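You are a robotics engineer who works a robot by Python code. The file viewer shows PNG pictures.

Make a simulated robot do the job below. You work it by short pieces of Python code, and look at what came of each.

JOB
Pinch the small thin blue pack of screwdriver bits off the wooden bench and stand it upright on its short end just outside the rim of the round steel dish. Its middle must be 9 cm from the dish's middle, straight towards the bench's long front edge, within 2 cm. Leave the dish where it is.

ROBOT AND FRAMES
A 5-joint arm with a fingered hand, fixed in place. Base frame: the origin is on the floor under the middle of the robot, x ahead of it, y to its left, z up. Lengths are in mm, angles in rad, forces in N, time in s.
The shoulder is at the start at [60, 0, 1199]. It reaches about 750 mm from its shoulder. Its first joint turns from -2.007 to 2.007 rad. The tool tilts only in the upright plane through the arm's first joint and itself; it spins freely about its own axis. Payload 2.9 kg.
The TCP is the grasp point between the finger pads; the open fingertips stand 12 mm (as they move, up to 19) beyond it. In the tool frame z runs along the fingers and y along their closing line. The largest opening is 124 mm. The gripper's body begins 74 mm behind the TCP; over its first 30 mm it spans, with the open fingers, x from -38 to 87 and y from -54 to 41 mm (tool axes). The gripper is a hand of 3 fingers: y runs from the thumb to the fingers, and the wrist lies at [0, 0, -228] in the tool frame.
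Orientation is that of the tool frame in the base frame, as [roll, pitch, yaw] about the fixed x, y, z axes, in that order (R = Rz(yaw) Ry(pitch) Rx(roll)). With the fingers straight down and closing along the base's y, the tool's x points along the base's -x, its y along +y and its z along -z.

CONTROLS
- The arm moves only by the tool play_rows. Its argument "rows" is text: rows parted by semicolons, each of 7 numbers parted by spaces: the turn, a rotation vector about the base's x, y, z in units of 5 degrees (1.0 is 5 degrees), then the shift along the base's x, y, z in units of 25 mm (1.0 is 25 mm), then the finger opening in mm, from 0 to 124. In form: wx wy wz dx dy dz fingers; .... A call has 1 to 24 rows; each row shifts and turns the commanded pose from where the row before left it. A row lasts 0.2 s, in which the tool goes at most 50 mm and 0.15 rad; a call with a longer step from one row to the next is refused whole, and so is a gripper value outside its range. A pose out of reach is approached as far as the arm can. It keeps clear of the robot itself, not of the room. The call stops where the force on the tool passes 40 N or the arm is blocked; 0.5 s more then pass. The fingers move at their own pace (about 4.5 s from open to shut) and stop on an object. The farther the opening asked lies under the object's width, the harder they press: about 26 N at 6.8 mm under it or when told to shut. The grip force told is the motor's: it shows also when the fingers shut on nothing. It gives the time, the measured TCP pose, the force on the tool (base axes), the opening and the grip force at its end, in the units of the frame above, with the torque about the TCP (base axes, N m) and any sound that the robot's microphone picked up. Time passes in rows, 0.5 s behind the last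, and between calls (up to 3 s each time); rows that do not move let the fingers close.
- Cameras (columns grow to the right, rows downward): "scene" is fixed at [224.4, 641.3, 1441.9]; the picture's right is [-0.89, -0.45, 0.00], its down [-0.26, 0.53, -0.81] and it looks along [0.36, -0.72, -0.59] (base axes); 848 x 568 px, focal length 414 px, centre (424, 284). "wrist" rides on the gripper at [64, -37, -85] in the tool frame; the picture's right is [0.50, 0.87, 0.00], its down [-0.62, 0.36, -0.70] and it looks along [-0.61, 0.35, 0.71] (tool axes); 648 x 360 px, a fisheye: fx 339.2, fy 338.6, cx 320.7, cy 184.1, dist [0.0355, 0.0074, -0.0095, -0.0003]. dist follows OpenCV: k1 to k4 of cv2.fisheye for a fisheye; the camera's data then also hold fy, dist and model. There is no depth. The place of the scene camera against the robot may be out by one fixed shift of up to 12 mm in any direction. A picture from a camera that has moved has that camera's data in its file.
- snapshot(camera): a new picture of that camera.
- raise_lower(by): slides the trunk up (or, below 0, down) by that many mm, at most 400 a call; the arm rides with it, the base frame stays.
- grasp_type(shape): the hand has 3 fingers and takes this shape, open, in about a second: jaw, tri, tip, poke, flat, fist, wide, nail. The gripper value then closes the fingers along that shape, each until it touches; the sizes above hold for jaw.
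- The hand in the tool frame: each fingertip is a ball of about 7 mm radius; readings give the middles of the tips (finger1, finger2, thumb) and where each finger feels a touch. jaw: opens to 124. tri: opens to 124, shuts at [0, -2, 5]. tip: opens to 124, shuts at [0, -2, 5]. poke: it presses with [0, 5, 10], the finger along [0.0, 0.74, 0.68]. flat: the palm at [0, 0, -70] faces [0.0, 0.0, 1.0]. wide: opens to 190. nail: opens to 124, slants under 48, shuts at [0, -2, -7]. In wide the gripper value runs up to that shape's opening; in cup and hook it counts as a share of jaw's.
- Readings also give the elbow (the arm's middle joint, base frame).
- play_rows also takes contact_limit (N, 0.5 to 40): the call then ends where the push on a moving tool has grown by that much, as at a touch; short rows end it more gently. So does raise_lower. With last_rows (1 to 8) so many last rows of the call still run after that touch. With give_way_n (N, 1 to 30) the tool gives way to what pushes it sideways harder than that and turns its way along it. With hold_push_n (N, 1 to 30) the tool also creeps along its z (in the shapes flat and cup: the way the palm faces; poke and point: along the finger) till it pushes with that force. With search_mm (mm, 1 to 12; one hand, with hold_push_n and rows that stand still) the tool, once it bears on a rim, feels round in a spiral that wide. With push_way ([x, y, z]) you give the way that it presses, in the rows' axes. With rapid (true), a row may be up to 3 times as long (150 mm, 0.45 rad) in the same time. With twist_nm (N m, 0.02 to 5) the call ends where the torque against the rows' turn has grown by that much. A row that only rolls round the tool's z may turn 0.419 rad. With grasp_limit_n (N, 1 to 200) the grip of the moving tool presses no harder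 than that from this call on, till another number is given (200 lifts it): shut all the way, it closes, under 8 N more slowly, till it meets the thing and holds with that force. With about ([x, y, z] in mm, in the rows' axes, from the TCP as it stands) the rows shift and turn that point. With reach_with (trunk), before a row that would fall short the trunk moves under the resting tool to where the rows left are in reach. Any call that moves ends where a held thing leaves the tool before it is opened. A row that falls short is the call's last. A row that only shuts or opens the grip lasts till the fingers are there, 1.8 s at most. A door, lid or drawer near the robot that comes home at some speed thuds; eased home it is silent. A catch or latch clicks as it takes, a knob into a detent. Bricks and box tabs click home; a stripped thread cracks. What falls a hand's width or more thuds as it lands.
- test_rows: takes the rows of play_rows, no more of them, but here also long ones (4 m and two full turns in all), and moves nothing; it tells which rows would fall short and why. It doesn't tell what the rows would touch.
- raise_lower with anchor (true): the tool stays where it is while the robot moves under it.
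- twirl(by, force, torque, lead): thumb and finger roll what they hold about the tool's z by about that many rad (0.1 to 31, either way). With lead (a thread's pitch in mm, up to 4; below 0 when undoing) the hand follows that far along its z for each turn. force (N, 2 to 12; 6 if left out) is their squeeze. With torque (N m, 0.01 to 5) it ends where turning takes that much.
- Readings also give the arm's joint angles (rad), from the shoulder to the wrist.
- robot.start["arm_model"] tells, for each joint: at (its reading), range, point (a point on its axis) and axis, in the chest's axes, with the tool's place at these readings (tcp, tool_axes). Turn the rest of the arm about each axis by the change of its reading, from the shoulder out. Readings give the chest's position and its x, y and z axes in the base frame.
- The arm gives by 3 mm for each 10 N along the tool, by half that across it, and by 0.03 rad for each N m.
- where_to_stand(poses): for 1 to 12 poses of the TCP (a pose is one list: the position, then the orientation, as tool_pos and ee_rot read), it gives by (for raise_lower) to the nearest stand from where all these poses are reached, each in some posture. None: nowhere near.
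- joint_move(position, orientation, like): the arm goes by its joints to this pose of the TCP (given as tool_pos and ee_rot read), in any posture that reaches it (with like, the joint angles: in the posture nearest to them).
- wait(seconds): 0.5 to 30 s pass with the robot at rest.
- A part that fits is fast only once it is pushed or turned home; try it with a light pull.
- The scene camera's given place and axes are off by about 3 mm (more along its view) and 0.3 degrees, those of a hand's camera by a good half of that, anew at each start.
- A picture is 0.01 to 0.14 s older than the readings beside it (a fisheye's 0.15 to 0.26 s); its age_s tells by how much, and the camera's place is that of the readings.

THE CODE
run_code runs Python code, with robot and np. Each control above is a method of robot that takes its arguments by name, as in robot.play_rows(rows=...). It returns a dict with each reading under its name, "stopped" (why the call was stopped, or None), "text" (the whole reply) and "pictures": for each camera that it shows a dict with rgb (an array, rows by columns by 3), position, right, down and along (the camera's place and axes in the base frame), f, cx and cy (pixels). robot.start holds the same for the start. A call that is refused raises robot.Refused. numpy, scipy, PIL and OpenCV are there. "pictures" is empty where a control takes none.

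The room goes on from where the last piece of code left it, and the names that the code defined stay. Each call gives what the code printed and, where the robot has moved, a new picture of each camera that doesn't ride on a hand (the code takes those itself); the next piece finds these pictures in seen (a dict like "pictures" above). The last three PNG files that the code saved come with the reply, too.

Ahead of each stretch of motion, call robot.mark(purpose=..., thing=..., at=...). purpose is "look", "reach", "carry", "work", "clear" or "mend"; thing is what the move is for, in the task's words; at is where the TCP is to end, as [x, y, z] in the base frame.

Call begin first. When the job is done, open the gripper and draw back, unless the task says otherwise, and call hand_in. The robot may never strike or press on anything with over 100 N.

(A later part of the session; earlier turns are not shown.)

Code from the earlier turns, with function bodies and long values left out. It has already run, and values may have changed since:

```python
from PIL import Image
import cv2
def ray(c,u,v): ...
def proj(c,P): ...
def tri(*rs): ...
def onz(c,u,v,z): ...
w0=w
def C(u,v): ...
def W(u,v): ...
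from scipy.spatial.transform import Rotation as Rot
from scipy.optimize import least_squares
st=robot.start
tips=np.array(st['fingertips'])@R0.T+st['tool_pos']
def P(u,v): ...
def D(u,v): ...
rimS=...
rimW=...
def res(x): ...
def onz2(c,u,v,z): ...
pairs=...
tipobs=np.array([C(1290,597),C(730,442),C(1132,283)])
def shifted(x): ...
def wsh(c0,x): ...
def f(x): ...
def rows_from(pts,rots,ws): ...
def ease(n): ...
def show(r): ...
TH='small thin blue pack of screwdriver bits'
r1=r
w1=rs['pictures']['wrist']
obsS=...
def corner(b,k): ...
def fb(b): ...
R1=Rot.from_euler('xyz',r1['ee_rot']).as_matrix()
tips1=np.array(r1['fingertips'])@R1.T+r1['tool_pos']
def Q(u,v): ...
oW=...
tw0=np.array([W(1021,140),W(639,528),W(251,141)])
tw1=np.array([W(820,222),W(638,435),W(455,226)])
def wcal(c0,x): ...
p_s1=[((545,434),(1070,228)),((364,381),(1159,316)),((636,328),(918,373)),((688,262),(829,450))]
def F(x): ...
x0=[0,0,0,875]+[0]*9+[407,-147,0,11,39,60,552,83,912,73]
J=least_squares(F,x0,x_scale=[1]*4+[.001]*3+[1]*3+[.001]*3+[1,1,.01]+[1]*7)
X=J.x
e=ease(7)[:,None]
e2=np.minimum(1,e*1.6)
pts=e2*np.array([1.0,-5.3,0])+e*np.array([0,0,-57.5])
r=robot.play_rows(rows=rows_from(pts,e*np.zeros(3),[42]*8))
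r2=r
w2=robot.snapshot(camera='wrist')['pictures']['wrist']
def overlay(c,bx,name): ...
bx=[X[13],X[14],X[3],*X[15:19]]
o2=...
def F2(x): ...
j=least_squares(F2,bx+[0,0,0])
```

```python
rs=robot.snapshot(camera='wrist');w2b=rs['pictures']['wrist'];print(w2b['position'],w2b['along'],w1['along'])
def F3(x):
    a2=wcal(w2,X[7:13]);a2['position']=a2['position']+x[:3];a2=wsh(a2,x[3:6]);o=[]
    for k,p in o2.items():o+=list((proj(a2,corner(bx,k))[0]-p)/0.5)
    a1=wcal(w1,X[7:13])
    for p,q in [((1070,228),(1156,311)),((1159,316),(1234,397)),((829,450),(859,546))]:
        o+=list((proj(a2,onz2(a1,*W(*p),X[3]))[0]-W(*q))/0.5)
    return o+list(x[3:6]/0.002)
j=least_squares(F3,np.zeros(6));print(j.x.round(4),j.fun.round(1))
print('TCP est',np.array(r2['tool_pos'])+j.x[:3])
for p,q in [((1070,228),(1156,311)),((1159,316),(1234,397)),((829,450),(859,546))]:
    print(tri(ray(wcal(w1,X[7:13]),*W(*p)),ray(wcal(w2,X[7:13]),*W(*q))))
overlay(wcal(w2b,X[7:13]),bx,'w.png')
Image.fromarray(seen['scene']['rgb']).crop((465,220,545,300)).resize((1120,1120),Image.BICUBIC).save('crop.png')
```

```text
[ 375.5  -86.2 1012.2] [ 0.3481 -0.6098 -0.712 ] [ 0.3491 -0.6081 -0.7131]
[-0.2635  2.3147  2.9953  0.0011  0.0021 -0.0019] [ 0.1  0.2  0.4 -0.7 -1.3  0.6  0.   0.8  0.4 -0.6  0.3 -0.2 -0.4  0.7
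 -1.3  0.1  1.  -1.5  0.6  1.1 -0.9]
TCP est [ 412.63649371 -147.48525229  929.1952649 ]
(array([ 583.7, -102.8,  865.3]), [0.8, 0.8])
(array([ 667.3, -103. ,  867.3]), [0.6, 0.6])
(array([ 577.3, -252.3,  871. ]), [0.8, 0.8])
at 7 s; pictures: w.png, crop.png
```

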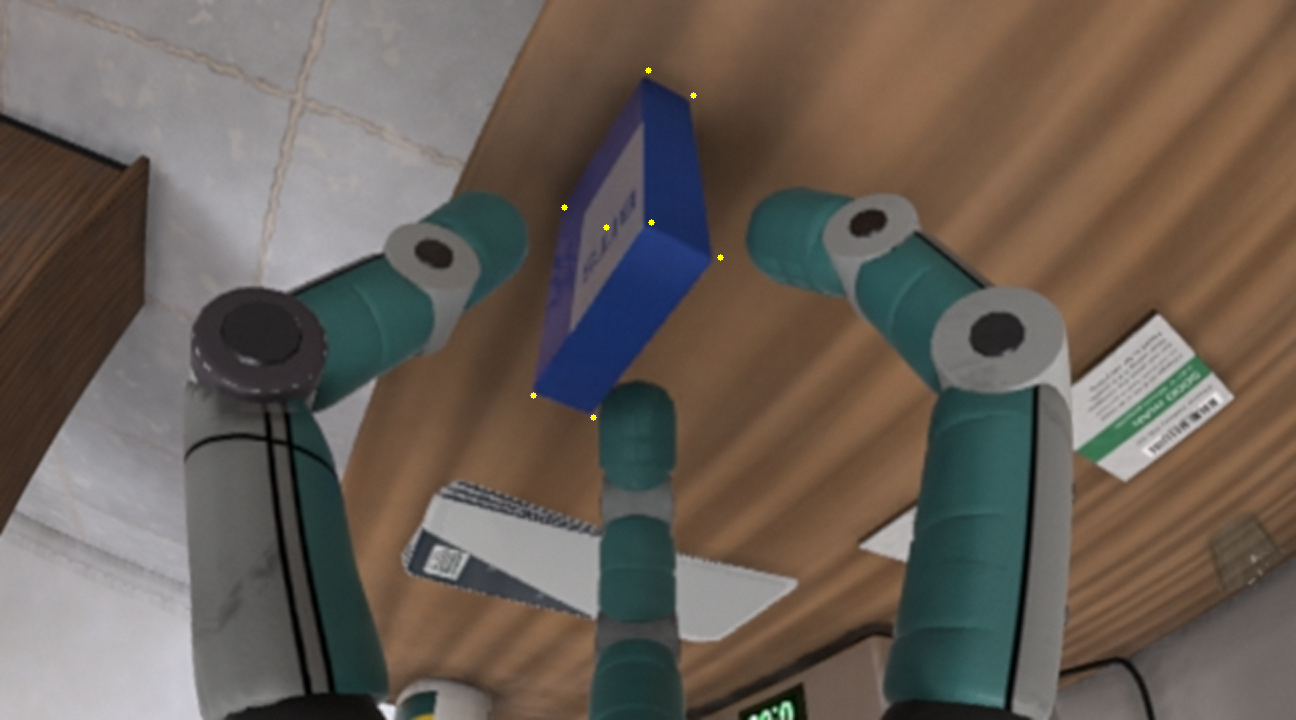

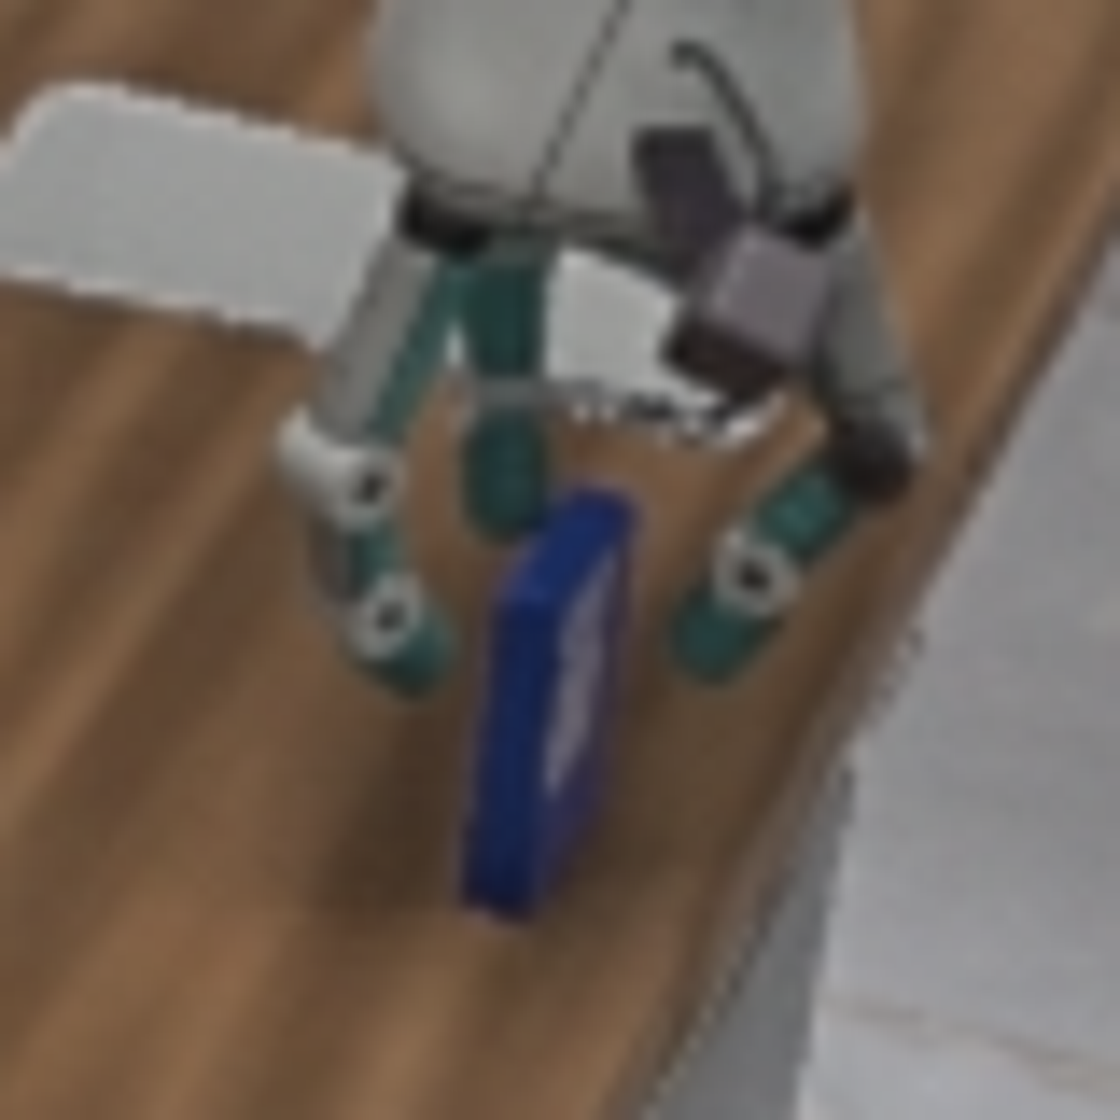

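```python
r=robot.play_rows(rows='0 0 0 0 0 0 0; 0 0 0 0 0 0 0',grasp_limit_n=7);show(r);r3=r
w3=robot.snapshot(camera='wrist')['pictures']['wrist']
Image.fromarray(w3['rgb']).resize((1296,720),Image.LANCZOS).save('w.png')
```

```text
{'stopped': None, 'clock': 9.7, 'tool_pos': [412.8, -149.7, 926.5], 'ee_rot': [3.141, 0.0, 1.568], 'wrist_force': [-0.7, -0.1, -0.6], 'mean force': [-0.13, 0.08, 0.21], 'ft_torque': [0.04, 0.01, 0.0], 'width': 12.0, 'grip_force': 7.1, 'shape': 'tip', 'fingertips': [[9.1, 5.4, 3.8], [-9.5, 5.3, 3.7], [-0.3, -16.1, 5.6]], 'touch': [[9.2, 0.6, 6.0], [-8.9, 0.3, 6.0], [0.0, -11.3, 6.0]], 'joint angles': [0.403, 0.937, 0.0, 1.766, 0.0, 0.438, -0.401], "joints allow a turn about the tool's z of": [3.316, -2.618]}
at 10 s; pictures: scene, w.png
```

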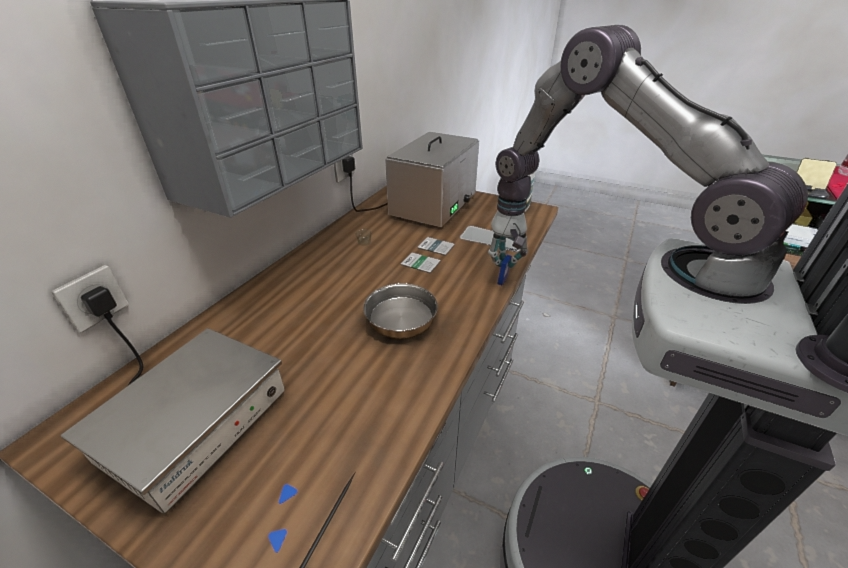

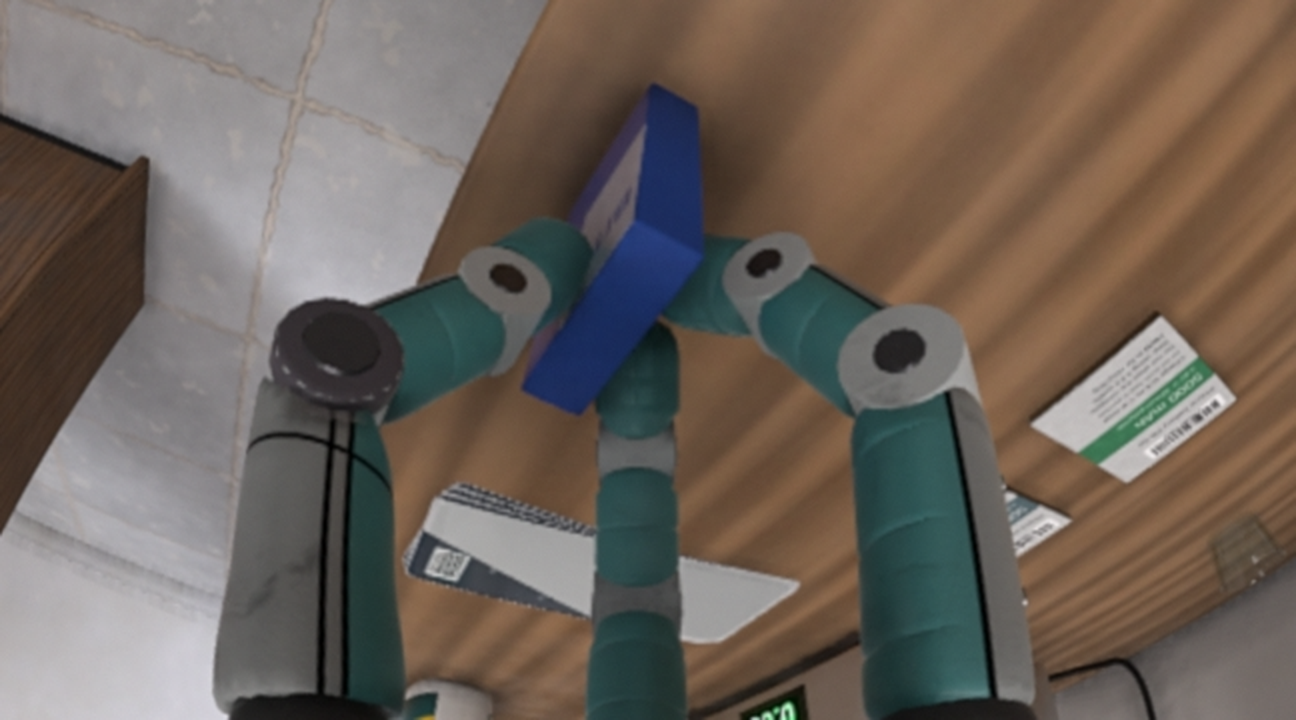

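```python
robot.mark(purpose='carry',thing=TH,at=[464.7,83,927])
e=ease(16)[:,None]
B=[np.zeros(3),np.array([0,0,90.]),np.array([52,232,95.]),np.array([52,232,45.])]
pts=(1-e)**3*B[0]+3*(1-e)**2*e*B[1]+3*(1-e)*e**2*B[2]+e**3*B[3]
r=robot.play_rows(rows=rows_from(pts,e*np.zeros(3),[0]*17));show(r);r4=r
w4=robot.snapshot(camera='wrist')['pictures']['wrist']
s4=robot.snapshot(camera='scene')['pictures']['scene']
Image.fromarray(w4['rgb']).resize((1296,720),Image.LANCZOS).save('w.png')
Image.fromarray(s4['rgb']).crop((355,240,495,360)).resize((1260,1080),Image.BICUBIC).save('crop.png')
```

```text
{'stopped': 'stopped in row 8: the held thing left the tool; the commanded pose is now the measured one', 'clock': 11.6, 'tool_pos': [432.4, -64.4, 999.0], 'ee_rot': [3.141, 0.002, 1.568], 'wrist_force': [-0.2, 0.7, -0.1], 'ft_torque': [-0.01, -0.01, 0.0], 'width': 0.1, 'grip_force': 0.9, 'shape': 'tip', 'fingertips': [[7.1, 3.6, 5.3], [-5.7, 3.7, 5.5], [-0.6, -7.2, 5.6]], 'joint angles': [0.173, 0.735, 0.0, 1.799, 0.0, 0.606, -0.171], "joints allow a turn about the tool's z of": [3.142, -2.793], 'stopped in row 8': 'the held thing left the tool; the commanded pose is now the measured one'}
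at 12 s; pictures: scene, w.png, crop.png
```

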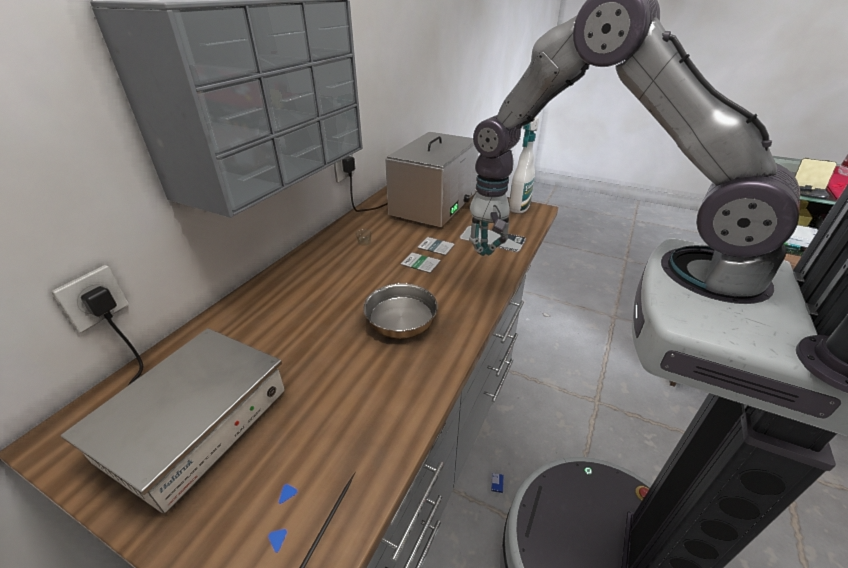

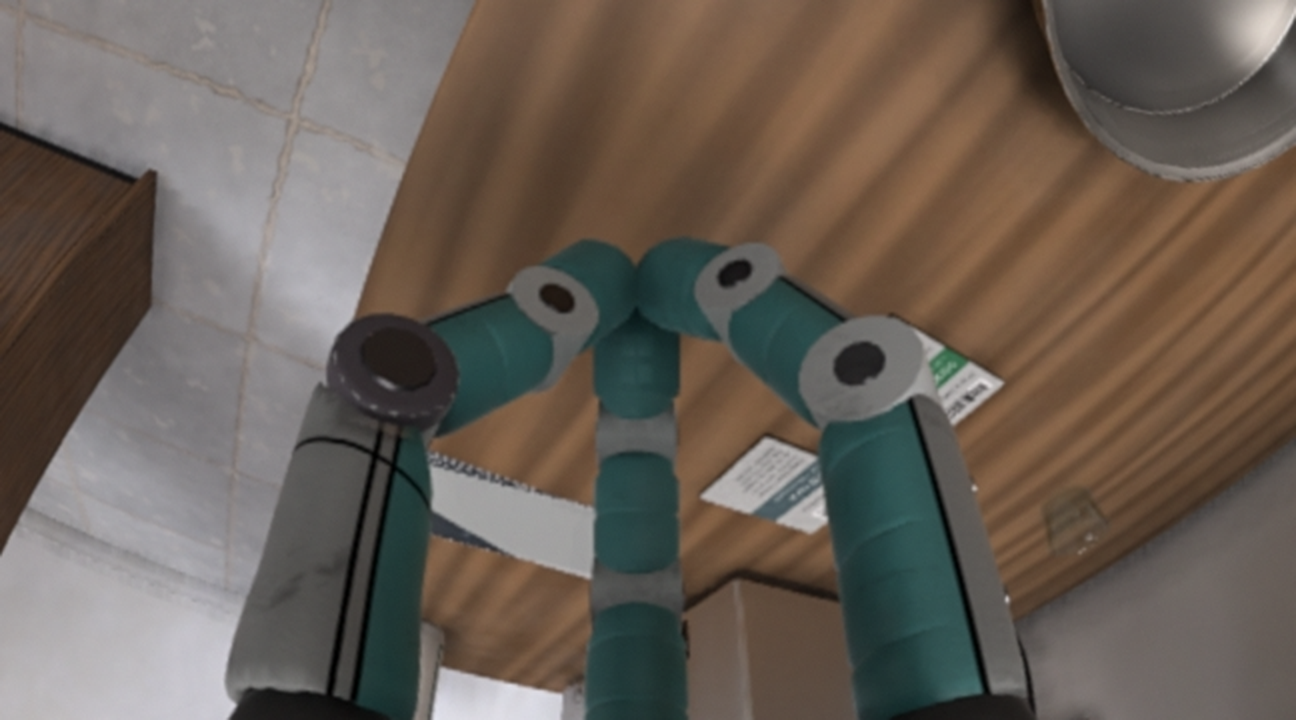

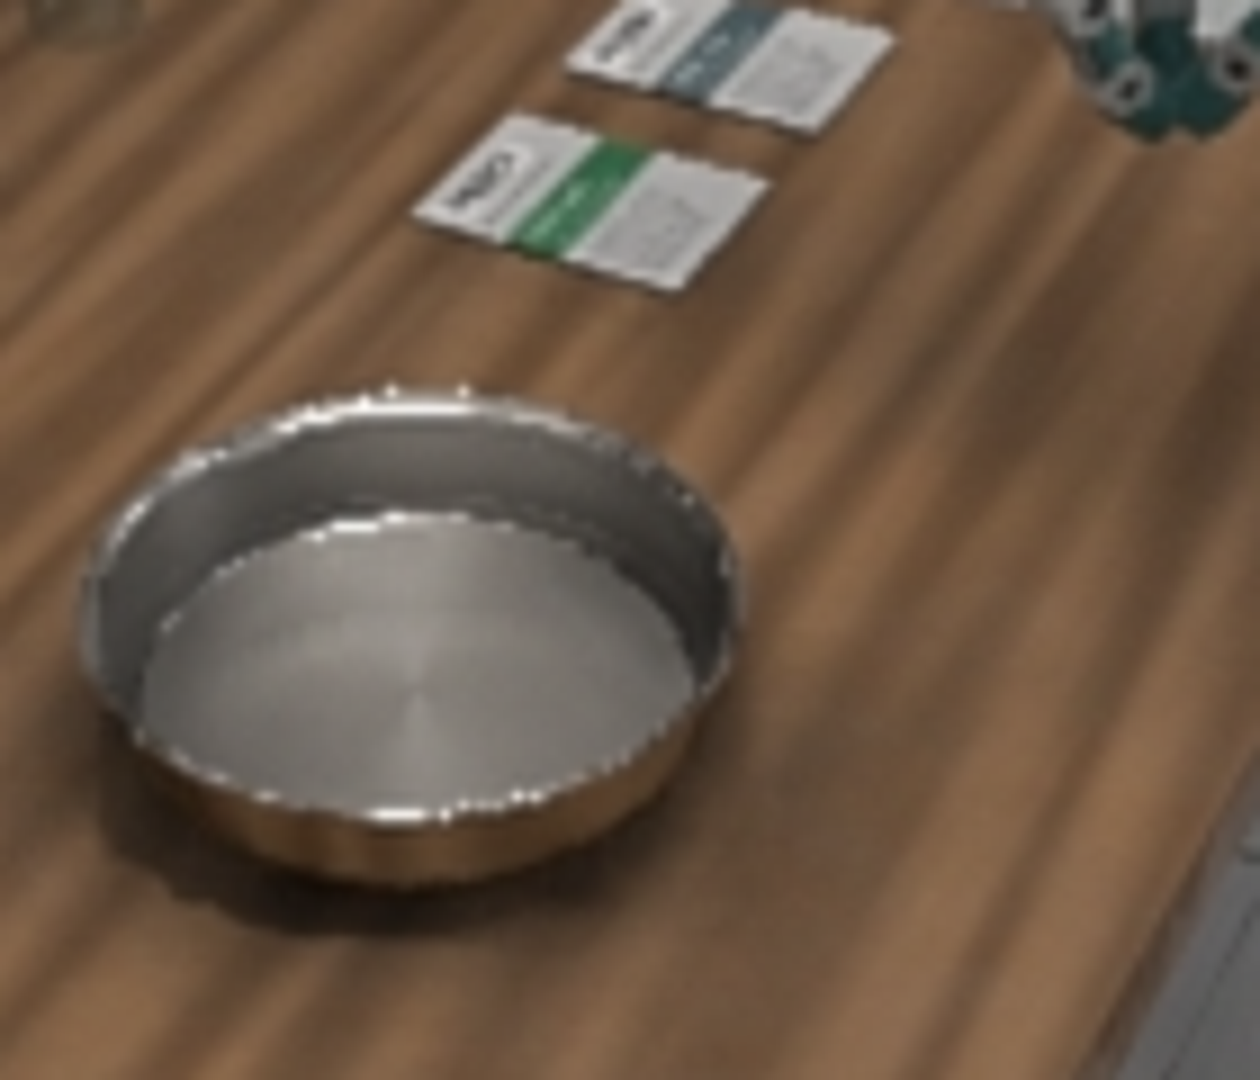

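```python
print(r4['text'])
s=shifted(X)
s5=robot.snapshot(camera='scene')['pictures']['scene']
Image.fromarray(s5['rgb']).crop((380,280,848,568)).resize((1404,864),Image.LANCZOS).save('crop.png')
Image.fromarray(s5['rgb']).crop((477,462,517,502)).resize((960,960),Image.BICUBIC).save('crop2.png')
print('pack',onz(s,497,482,12))
print(st['arm_model'])
```

```text
clock: 11.6
tool_pos: [432.4, -64.4, 999.0]
ee_rot: [3.141, 0.002, 1.568]
wrist_force: [-0.2, 0.7, -0.1]
ft_torque: [-0.01, -0.01, 0.0]
width: 0.1
grip_force: 0.9
shape: tip
fingertips: [[7.1, 3.6, 5.3], [-5.7, 3.7, 5.5], [-0.6, -7.2, 5.6]]
joint angles: [0.173, 0.735, 0.0, 1.799, 0.0, 0.606, -0.171]
elbow: [278.1, -42.3, 1392.4]
joints allow a turn about the tool's z of: [3.142, -2.793]
trunk travel left (down, up): [-740.0, 250.0]
chest position: [1.1, 1.2, 1200.4]
chest axes: [[1.0, -0.0001, -0.0008], [0.0001, 1.0, -0.0013], [0.0008, 0.0013, 1.0]]
stopped in row 8: the held thing left the tool; the commanded pose is now the measured one
pack [ 330.4 -162.8   12. ]
{'at': [-0.64787, 0.27978, 0.0, 1.9059, 0.0, 0.95557, -0.92258], 'range': [[-1.95477, 1.95477], [-0.31416, 2.70526], [0.0, 0.0], [0.03491, 2.56563], [0.0, 0.0], [-2.00713, 2.00713], [-3.00197, 3.00197]], 'point': [[59.9, -2.0, -99.9], [59.9, -2.2, 0.1], [79.3, 12.4, 84.8], [149.9, 65.5, 273.5], [212.2, 112.6, 258.8], [312.3, 188.6, 170.2], [312.4, 188.8, 100.2]], 'axis': [[0.0001, 0.0018, -1.0], [-0.6036, 0.7973, 0.0014], [0.0, 0.0, 0.0], [-0.6036, 0.7973, 0.0014], [0.0, 0.0, 0.0], [-0.6036, 0.7973, 0.0014], [0.0003, 0.002, -1.0]], 'slides': [False, False, False, False, False, False, False], 'tcp': [312.4, 189.1, -58.0], 'tool_axes': [[-1.0, 0.0003, -0.0003], [0.0003, 1.0, 0.002], [0.0003, 0.002, -1.0]]}
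at 12 s; pictures: crop.png, crop2.png
```

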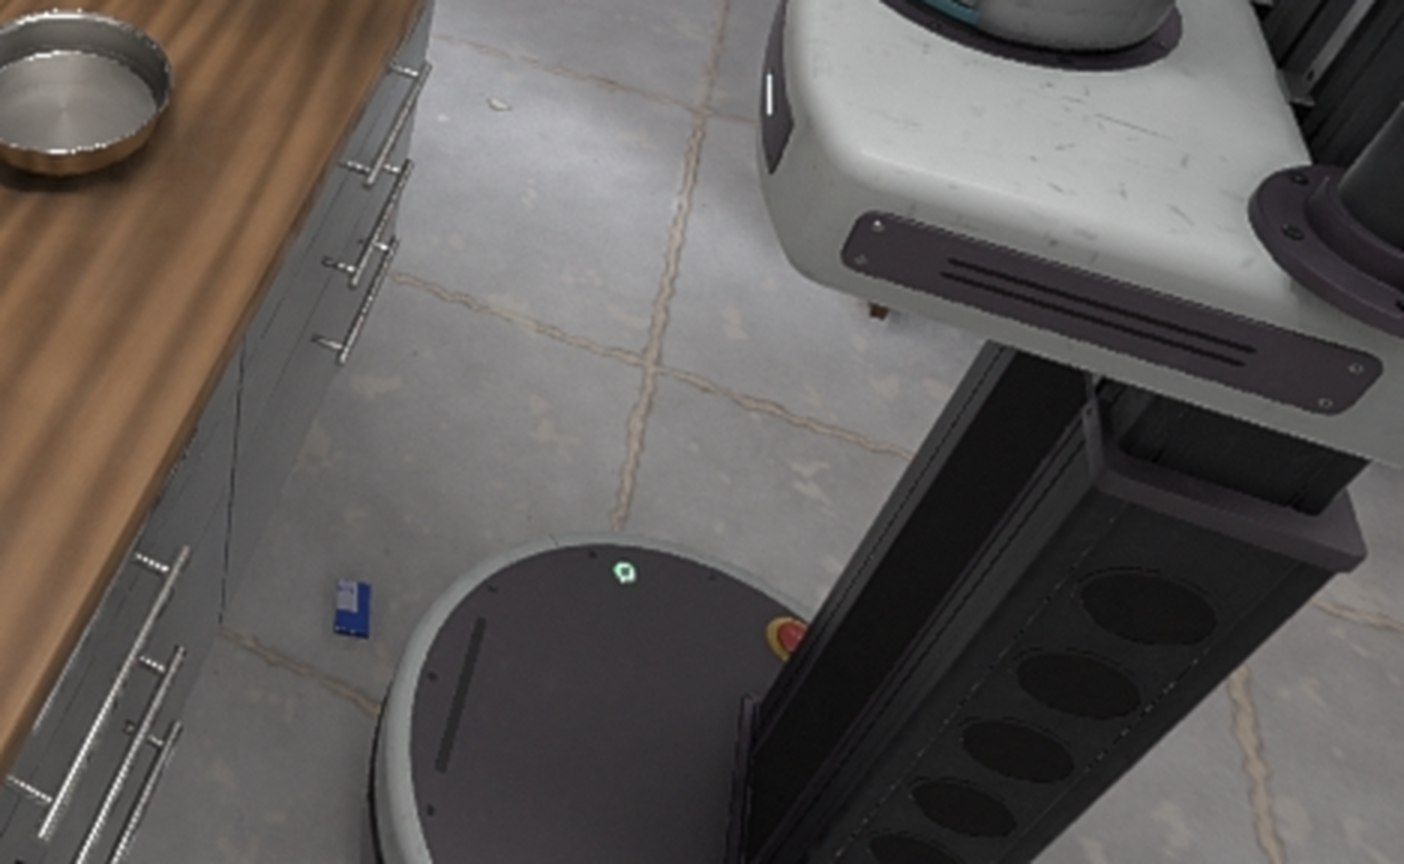

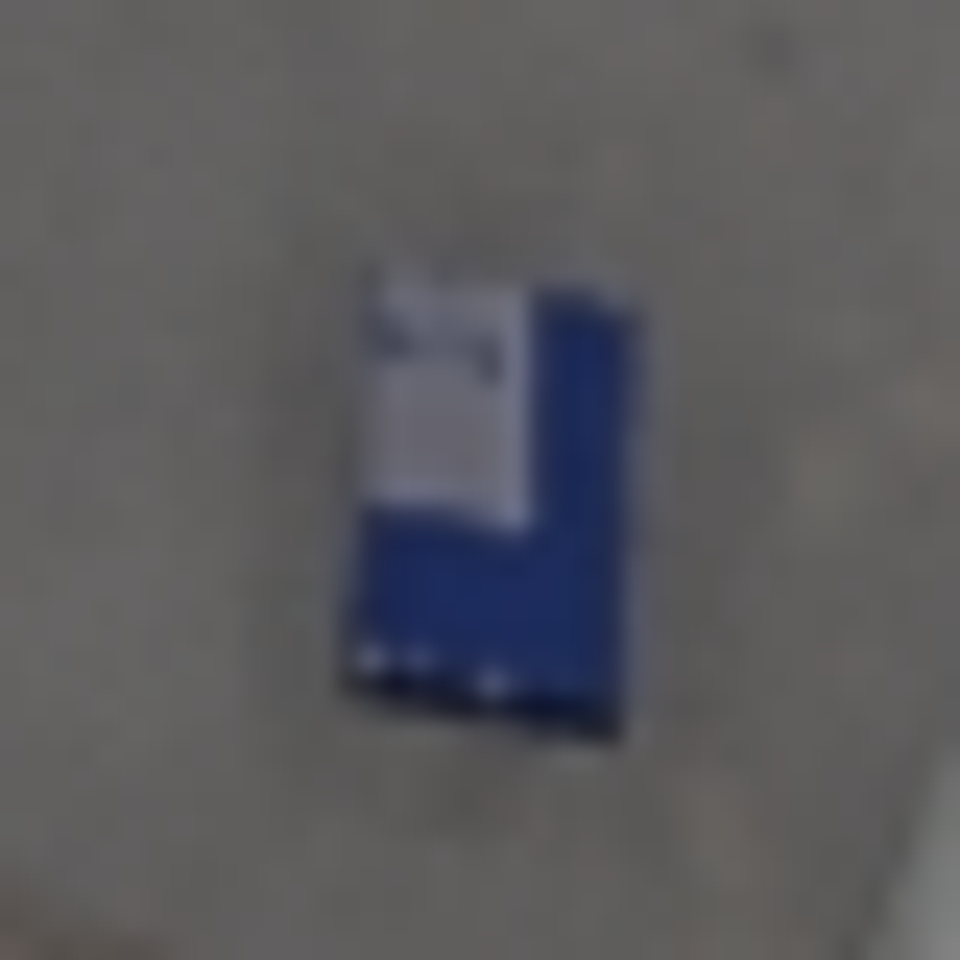

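```python
def K(u,v):return 380+(u+.5)/3-.5,280+(v+.5)/3-.5
def K2(u,v):return 477+(u+.5)/24-.5,462+(v+.5)/24-.5
def onx(c,u,v,x):
    o,d=ray(c,u,v);return (o+d*(x-o[0])/d[0]).round(1)
pk=[onz(s,*K2(*p),12) for p in [(372,268),(640,300),(625,708),(345,665)]];print(pk,[np.linalg.norm(pk[i]-pk[i-1]).round(1) for i in range(4)],np.mean(pk,0))
for p in [(220,625),(300,450),(390,275),(150,790)]:print('cab foot',onz(s,*K(*p),0))
a0=wcal(w0,X[7:13])
for p,q in [((185,550),(592,60)),((181,650),(601,11))]:print('handle end',tri(ray(s,*K(*p)),ray(a0,*W(*q))))
for x in (355,365):
  print(x,[onx(s,*K(*p),x) for p in [(185,550),(181,650),(178,724),(369,184),(428,65),(353,283),(410,162),(342,360),(395,240)]])
for z in (150,200,250,300):
    pp=np.array([onz(s,*K(*p),z) for p in [(430,860),(412,740),(430,650),(490,580),(590,545),(700,560),(790,610)]])
    c=least_squares(lambda x:np.hypot(pp[:,0]-x[0],pp[:,1]-x[1])-x[2],[0,0,250]);print('base',z,c.x.round(0))
for yaw in (0,1.57,3.14,-1.57):
    print(yaw,robot.where_to_stand(poses=[[330,-163,14,3.1416,0,yaw]])['text'])
Image.fromarray(s5['rgb']).crop((450,0,848,320)).resize((1393,1120),Image.LANCZOS).save('crop.png')
Image.fromarray(s5['rgb']).crop((440,280,560,520)).resize((600,1200),Image.LANCZOS).save('crop2.png')
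```

```text
[array([ 357.5, -187.6,   12. ]), array([ 320. , -200.8,   12. ]), array([ 302.9, -140.7,   12. ]), array([ 341.2, -128.5,   12. ])] [np.float64(61.3), np.float64(39.8), np.float64(62.5), np.float64(40.2)] [ 330.4 -164.4   12. ]
cab foot [462.7 -79.2  -0. ]
cab foot [ 461.3 -342.7    0. ]
cab foot [ 445.8 -692.     0. ]
cab foot [458.7 116.4   0. ]
handle end (array([409.6, 215.7, 673. ]), [19.6, 19.6])
handle end (array([408.2, 212.2, 530.8]), [16.6, 16.6])
355 [array([355. , 308.1, 830.6]), array([355. , 306.6, 724.6]), array([355. , 305.4, 631.9]), array([355. ,  -2.2, 825.6]), array([ 355. , -152.4,  825.7]), array([355. ,  -1.1, 724. ]), array([ 355. , -151.1,  722.6]), array([355. ,  -5.5, 628.9]), array([ 355. , -147.3,  632.5])]
365 [array([365. , 283.4, 785.3]), array([365. , 281.8, 671.5]), array([365. , 280.4, 571.8]), array([365. , -50.1, 779.9]), array([ 365. , -211.4,  780.1]), array([365. , -48.9, 670.8]), array([ 365. , -210. ,  669.3]), array([365. , -53.6, 568.6]), array([ 365. , -205.9,  572.5])]
base 150 [-21. -49. 256.]
base 200 [-12. -23. 246.]
base 250 [ -3.   4. 236.]
base 300 [  7.  31. 226.]
0 by: -700.0
1.57 by: -700.0
3.14 by: -700.0
-1.57 by: -700.0
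at 12 s; pictures: scene, crop.png, crop2.png
```

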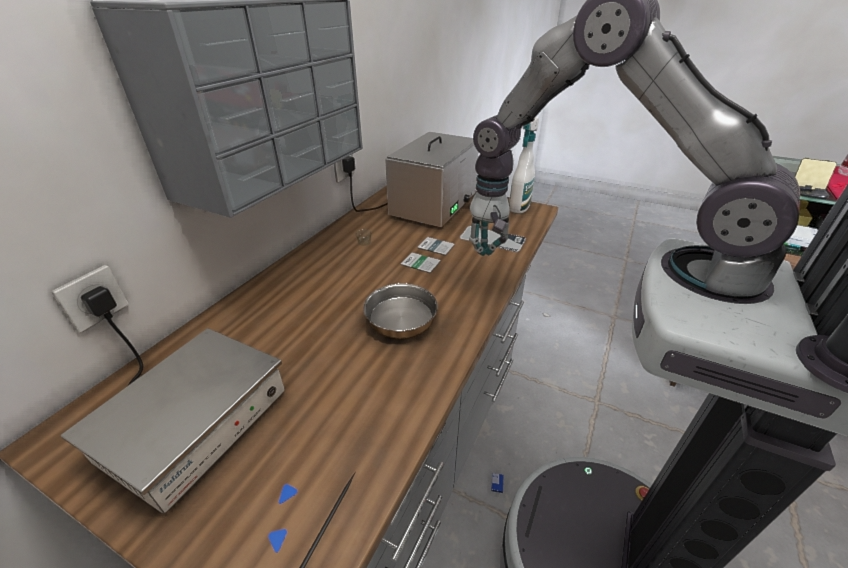

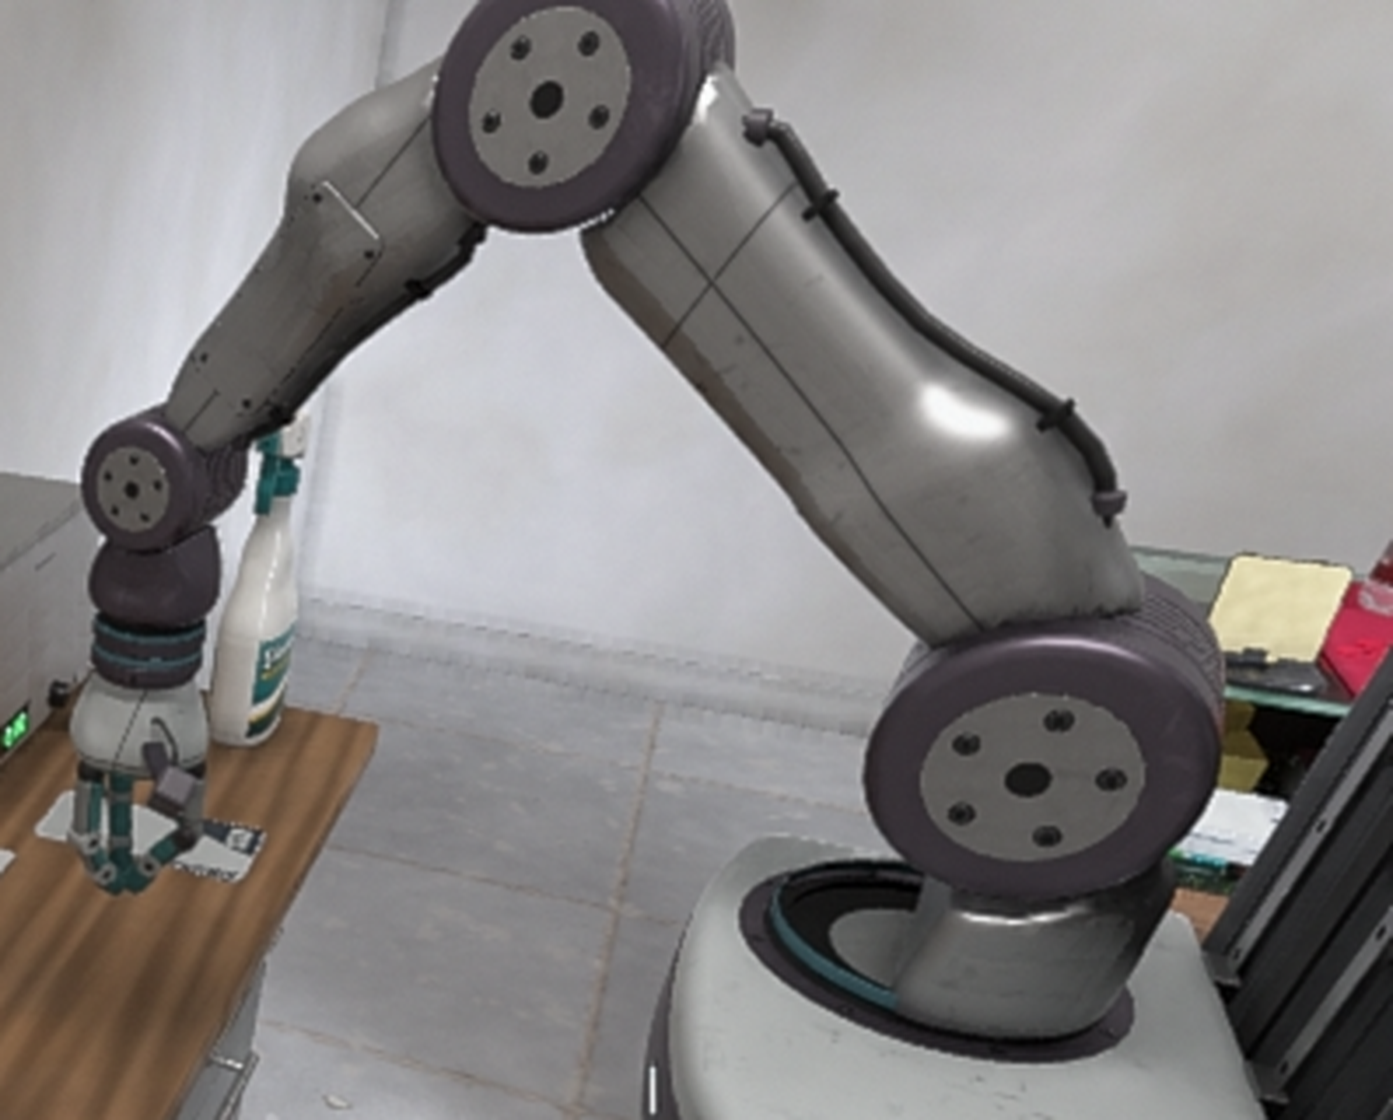

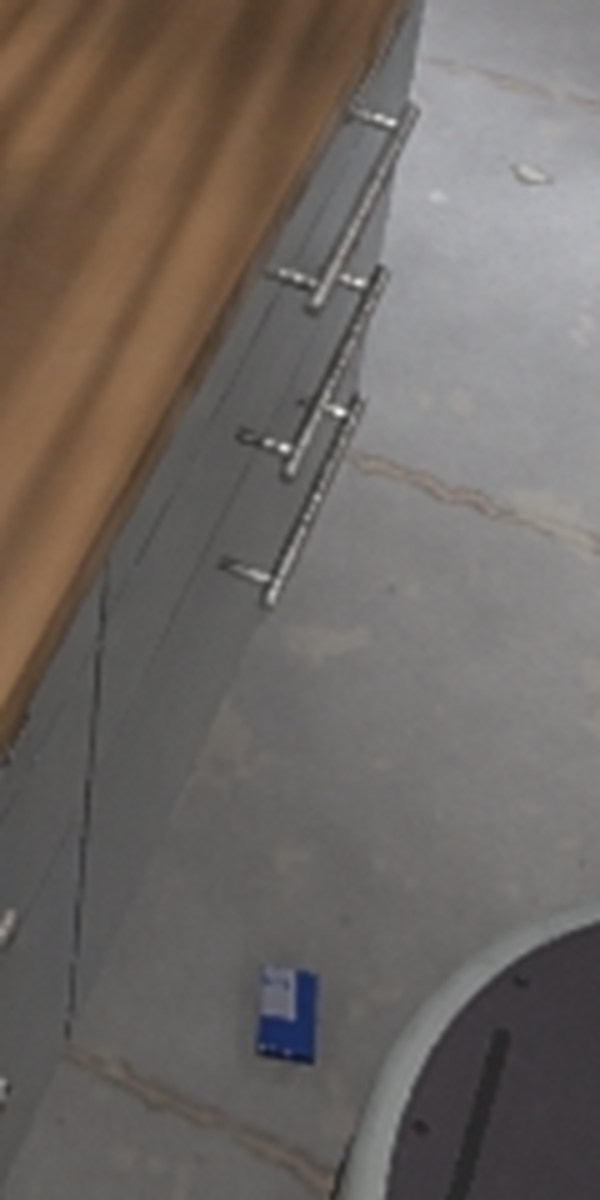

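```python
Image.fromarray(w0['rgb']).crop((200,0,480,140)).resize((1400,700),Image.LANCZOS).save('crop.png')
Image.fromarray(s5['rgb']).crop((360,380,480,568)).resize((720,1128),Image.LANCZOS).save('crop2.png')
for x in (355,365,375,385,395):
  print(x,[onx(a0,*W(*p),x) for p in [(592,60),(822,187),(601,11),(790,116),(765,67)]])
  print('   s',[onx(s,*K(*p),x) for p in [(185,550),(45,835),(181,650),(178,724)]])
```

```text
355 [array([355. , 190.2, 901.4]), array([355. , 332.4, 899.6]), array([355. , 189.4, 806.9]), array([355. , 331.7, 802.1]), array([355. , 328.7, 707.3])]
   s [array([355. , 308.1, 830.6]), array([355. , 454.5, 827.2]), array([355. , 306.6, 724.6]), array([355. , 305.4, 631.9])]
365 [array([365. , 193.2, 871. ]), array([365. , 348.8, 869. ]), array([365. , 192.4, 767.6]), array([365. , 348.1, 762.3]), array([365. , 344.8, 658.6])]
   s [array([365. , 283.4, 785.3]), array([365. , 440.7, 781.7]), array([365. , 281.8, 671.5]), array([365. , 280.4, 571.8])]
375 [array([375. , 196.3, 840.5]), array([375. , 365.3, 838.4]), array([375. , 195.5, 728.3]), array([375. , 364.5, 722.6]), array([375. , 360.9, 609.9])]
   s [array([375. , 258.7, 740.1]), array([375. , 426.8, 736.2]), array([375. , 256.9, 618.3]), array([375. , 255.5, 511.8])]
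385 [array([385. , 199.4, 810.1]), array([385. , 381.7, 807.8]), array([385. , 198.5, 689. ]), array([385. , 380.9, 682.8]), array([385. , 377. , 561.3])]
   s [array([385. , 233.9, 694.8]), array([385. , 413. , 690.7]), array([385. , 232.1, 565.2]), array([385. , 230.5, 451.7])]
395 [array([395. , 202.5, 779.6]), array([395. , 398.1, 777.2]), array([395. , 201.5, 649.6]), array([395. , 397.3, 643. ]), array([395. , 393.1, 512.6])]
   s [array([395. , 209.2, 649.5]), array([395. , 399.2, 645.2]), array([395. , 207.2, 512. ]), array([395. , 205.6, 391.7])]
at 12 s; pictures: crop.png, crop2.png
```

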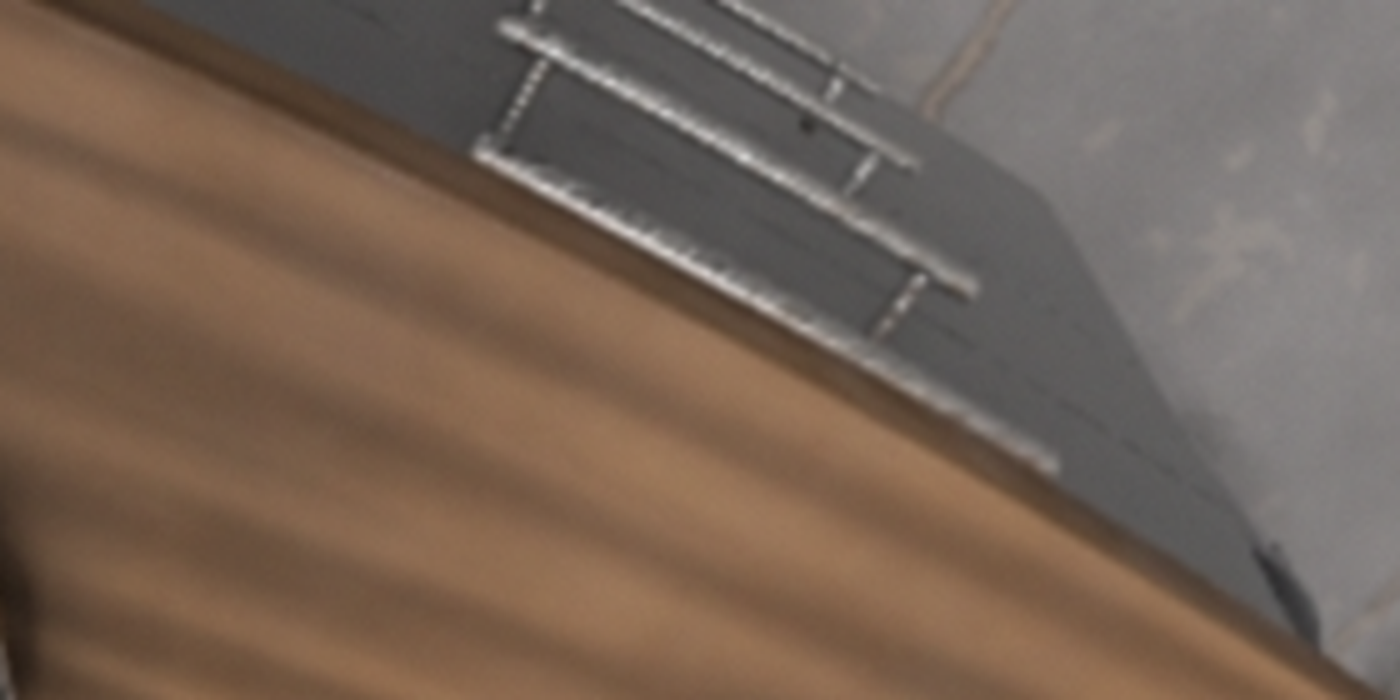

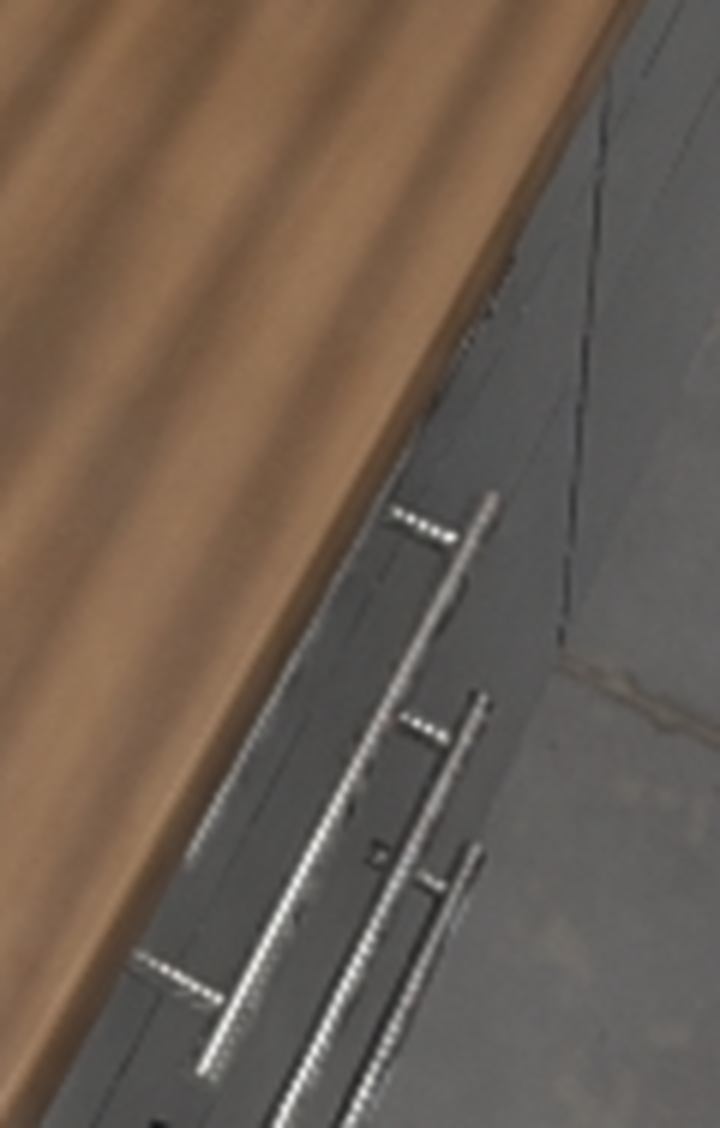

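```python
# failed grasp: pack pose in the tool frame
o3={(-1,1,1):W(636,220),(1,1,1):W(703,255),(1,-1,1):W(581,416),(-1,-1,1):W(522,388),(-1,1,0):W(652,83),(1,1,0):W(697,108)}
def fitpose(c,obs,x0,dims=(11.7,40,62),R0_=np.eye(3)):
    def g(x):
        Rm=Rot.from_rotvec(x[3:6]).as_matrix()@R0_
        return np.concatenate([proj(c,x[:3]+Rm@(np.array([k[0]*x[6],k[1]*dims[1],(2*k[2]-1)*x[7]])/2))[0]-p for k,p in obs.items()]+[[(x[6]-dims[0])/1,(x[7]-dims[2])/1]])
    j=least_squares(g,list(x0)+[0,0,0,dims[0],dims[2]]);return j.x,np.abs(j.fun).max()
for c,o,rr_ in((w2,o2,r2),(w3,o3,r3)):
    x,e_=fitpose(wcal(c,X[7:13]),o,[407,-148,900]);print((x[:3]-rr_['tool_pos']).round(1),np.degrees(x[3:6]).round(1),x[6:].round(1),e_)
# knuckles of finger1 in w1
a1=wcal(w1,X[7:13]);f1=np.array([.866,.5,0]);n1=np.array([.5,-.866,0])
for nm,p,off in(('distal',(896,213),8),('mid',(1020,333),9),('mid edge',(1089,340),9),('outer',(1080,700),5)):
    o,d=ray(a1,*W(*p));o=R1.T@(o-r1['tool_pos']);d=R1.T@d;q=o+d*(off-o@n1)/(d@n1);print(nm,round(q@f1,1),round(q[2],1))
img=np.array(Image.fromarray(s5['rgb']).crop((480,440,680,568)).resize((1400,896),Image.LANCZOS))
th=np.linspace(0,2*np.pi,200)
for R_,z,col in((237,245,(255,0,0)),(255,235,(0,255,0)),(260,60,(0,255,255)),(280,30,(255,255,0))):
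    uv=(proj(s,np.stack([R_*np.cos(th),R_*np.sin(th),0*th+z],1))-[480,440]+.5)*7
    for u in uv:cv2.circle(img,(int(u[0]),int(u[1])),2,col,-1)
Image.fromarray(img).save('crop.png')
print('side furniture leg',onz(s,*K(878,316),0),tri(ray(a1,*W(162,147)),ray(wcal(w2,X[7:13]),*W(148,157)),ray(wcal(w4,X[7:13]),*W(155,171))))
```

```text
[ -3.5  -2.9 -29. ] [ 0.  -0.  -0.1] [11.7 62. ] 0.25567624102575337
[ -3.6  -2.7 -27.6] [-0.6 -3.8 -0.6] [11.6 62. ] 0.6953946780539582
distal 43.3 -10.5
mid 48.8 -38.0
mid edge 54.5 -42.1
outer 41.8 -71.8
side furniture leg [-220.8 -939.1    0. ] (array([-214.7, -930.3,   -6.6]), [0.9, 1.3, 0.4])
at 12 s; pictures: crop.png
```

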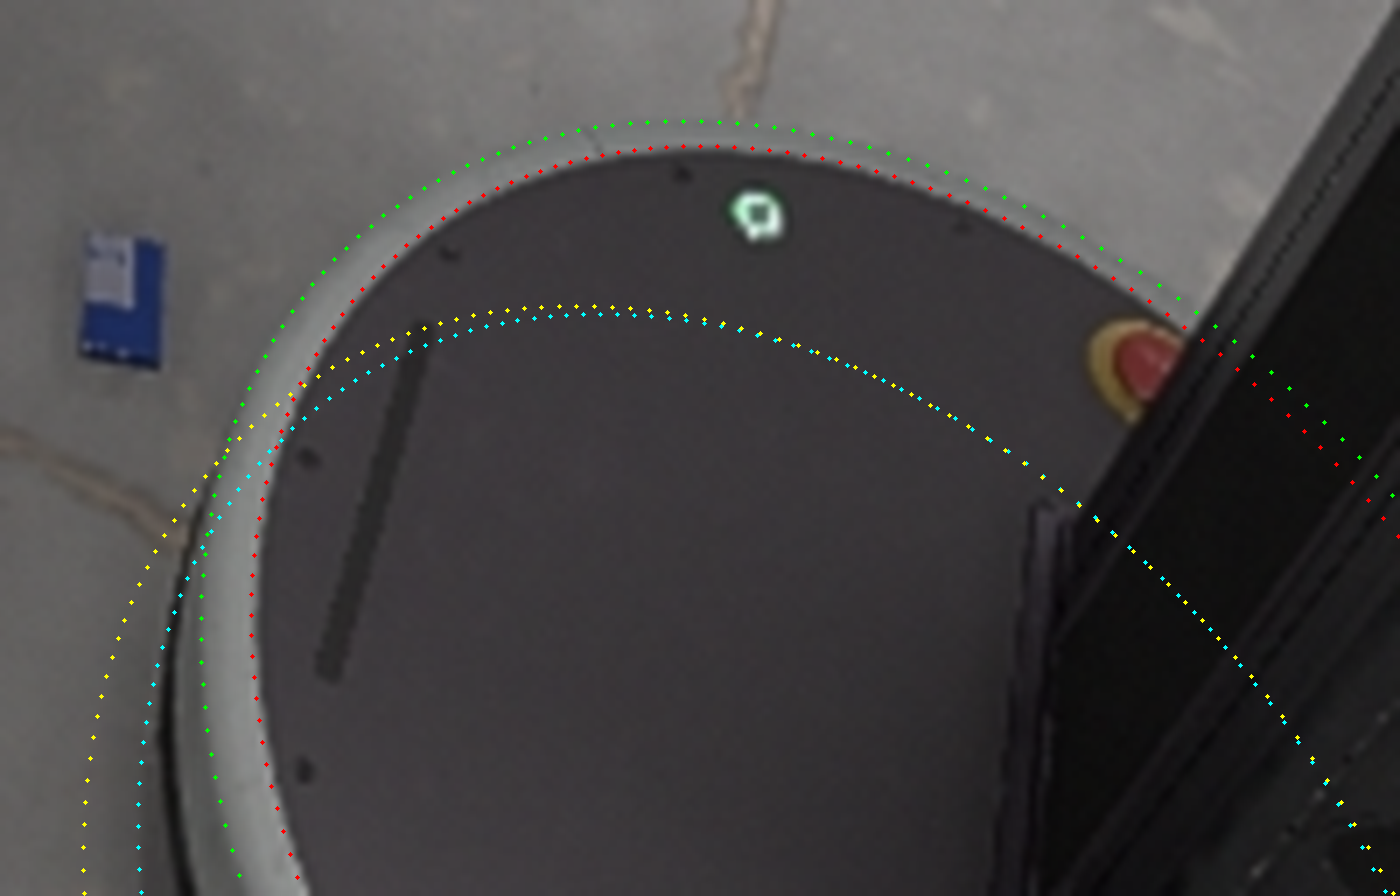

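```python
def Rdown(a):
    a=np.radians(a);y=np.array([np.cos(a),np.sin(a),0]);z=np.array([0,0,-1.]);return np.stack([np.cross(y,z),y,z],1)
AX=np.array([60.5,0.])
def pose(az,r,z,tilt,roll):
    # az: arm plane; tilt: from straight down, outward; roll: tool y from radial (deg)
    A=np.radians(az);p=np.array([AX[0]+r*np.cos(A),AX[1]+r*np.sin(A),z])
    return p,Rot.from_euler('z',A).as_matrix()@Rot.from_euler('y',-np.radians(tilt)).as_matrix()@Rdown(roll)
def cyl(r_):
    p=np.array(r_['tool_pos']);Rm=Rot.from_euler('xyz',r_['ee_rot']).as_matrix()
    A=np.arctan2(p[1]-AX[1],p[0]-AX[0]);M=Rot.from_euler('z',-A).as_matrix()@Rm
    t=np.arctan2(M[0,2],-M[2,2]);M=Rot.from_euler('y',t).as_matrix()@M
    return np.array([np.degrees(A),np.hypot(*(p[:2]-AX)),p[2],np.degrees(t),np.degrees(np.arctan2(M[1,1],M[0,1]))])
def rows_cyl(cs,ws):
    o=[];P_=[pose(*c) for c in cs];m=[0,0]
    if np.isscalar(ws):ws=[ws]*len(cs)
    for i in range(1,len(cs)):
        d=P_[i][0]-P_[i-1][0];a=Rot.from_matrix(P_[i][1]@P_[i-1][1].T).as_rotvec()
        m=[max(m[0],np.linalg.norm(d)),max(m[1],np.linalg.norm(a))]
        o.append(' '.join(f'{v:.4f}' for v in [*(np.degrees(a)/5),*(d/25)])+f' {ws[i]:.1f}')
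    print('max step',np.round(m,3));return '; '.join(o)
c0=cyl(r4);print(c0)
c1=np.array([-50,340,960,0,77])
e=ease(12)[:,None]
cs=c0+e*(c1-c0);cs[:,2]=c0[2]+(c1[2]-c0[2])*e[:,0]**3
rows=rows_cyl(cs,72)
t=robot.test_rows(rows=rows);print(t['text'])
if 'every row is in reach' in t['text']:
    robot.mark(purpose='mend',thing=TH,at=[332,-171,70])
    r=robot.play_rows(rows=rows);show(r)
    w5=robot.snapshot(camera='wrist')['pictures']['wrist']
    Image.fromarray(w5['rgb']).resize((1296,720),Image.LANCZOS).save('w.png')
```

```text
[ -9.82419073 377.43472283 999.           0.05271119   9.66403969]
max step [31.806  0.059]
every row is in reach
fingertips at the last pose, as now bent (base frame): [[280.0, -255.0, 955.0], [284.0, -264.0, 955.0], [274.0, -264.0, 955.0]]
{'stopped': None, 'clock': 15.5, 'tool_pos': [279.0, -261.7, 960.0], 'ee_rot': [3.141, -0.001, 2.039], 'wrist_force': [-0.1, -0.1, -0.3], 'ft_torque': [0.01, 0.02, 0.01], 'width': 72.3, 'grip_force': 0.0, 'shape': 'tip', 'fingertips': [[37.1, 21.9, 4.6], [-36.9, 21.3, 5.0], [0.1, -43.5, 4.6]], 'joint angles': [0.871, 0.77, 0.0, 1.998, 0.0, 0.375, -1.339], "joints allow a turn about the tool's z of": [4.363, -1.571]}
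at 16 s; pictures: scene, w.png
```

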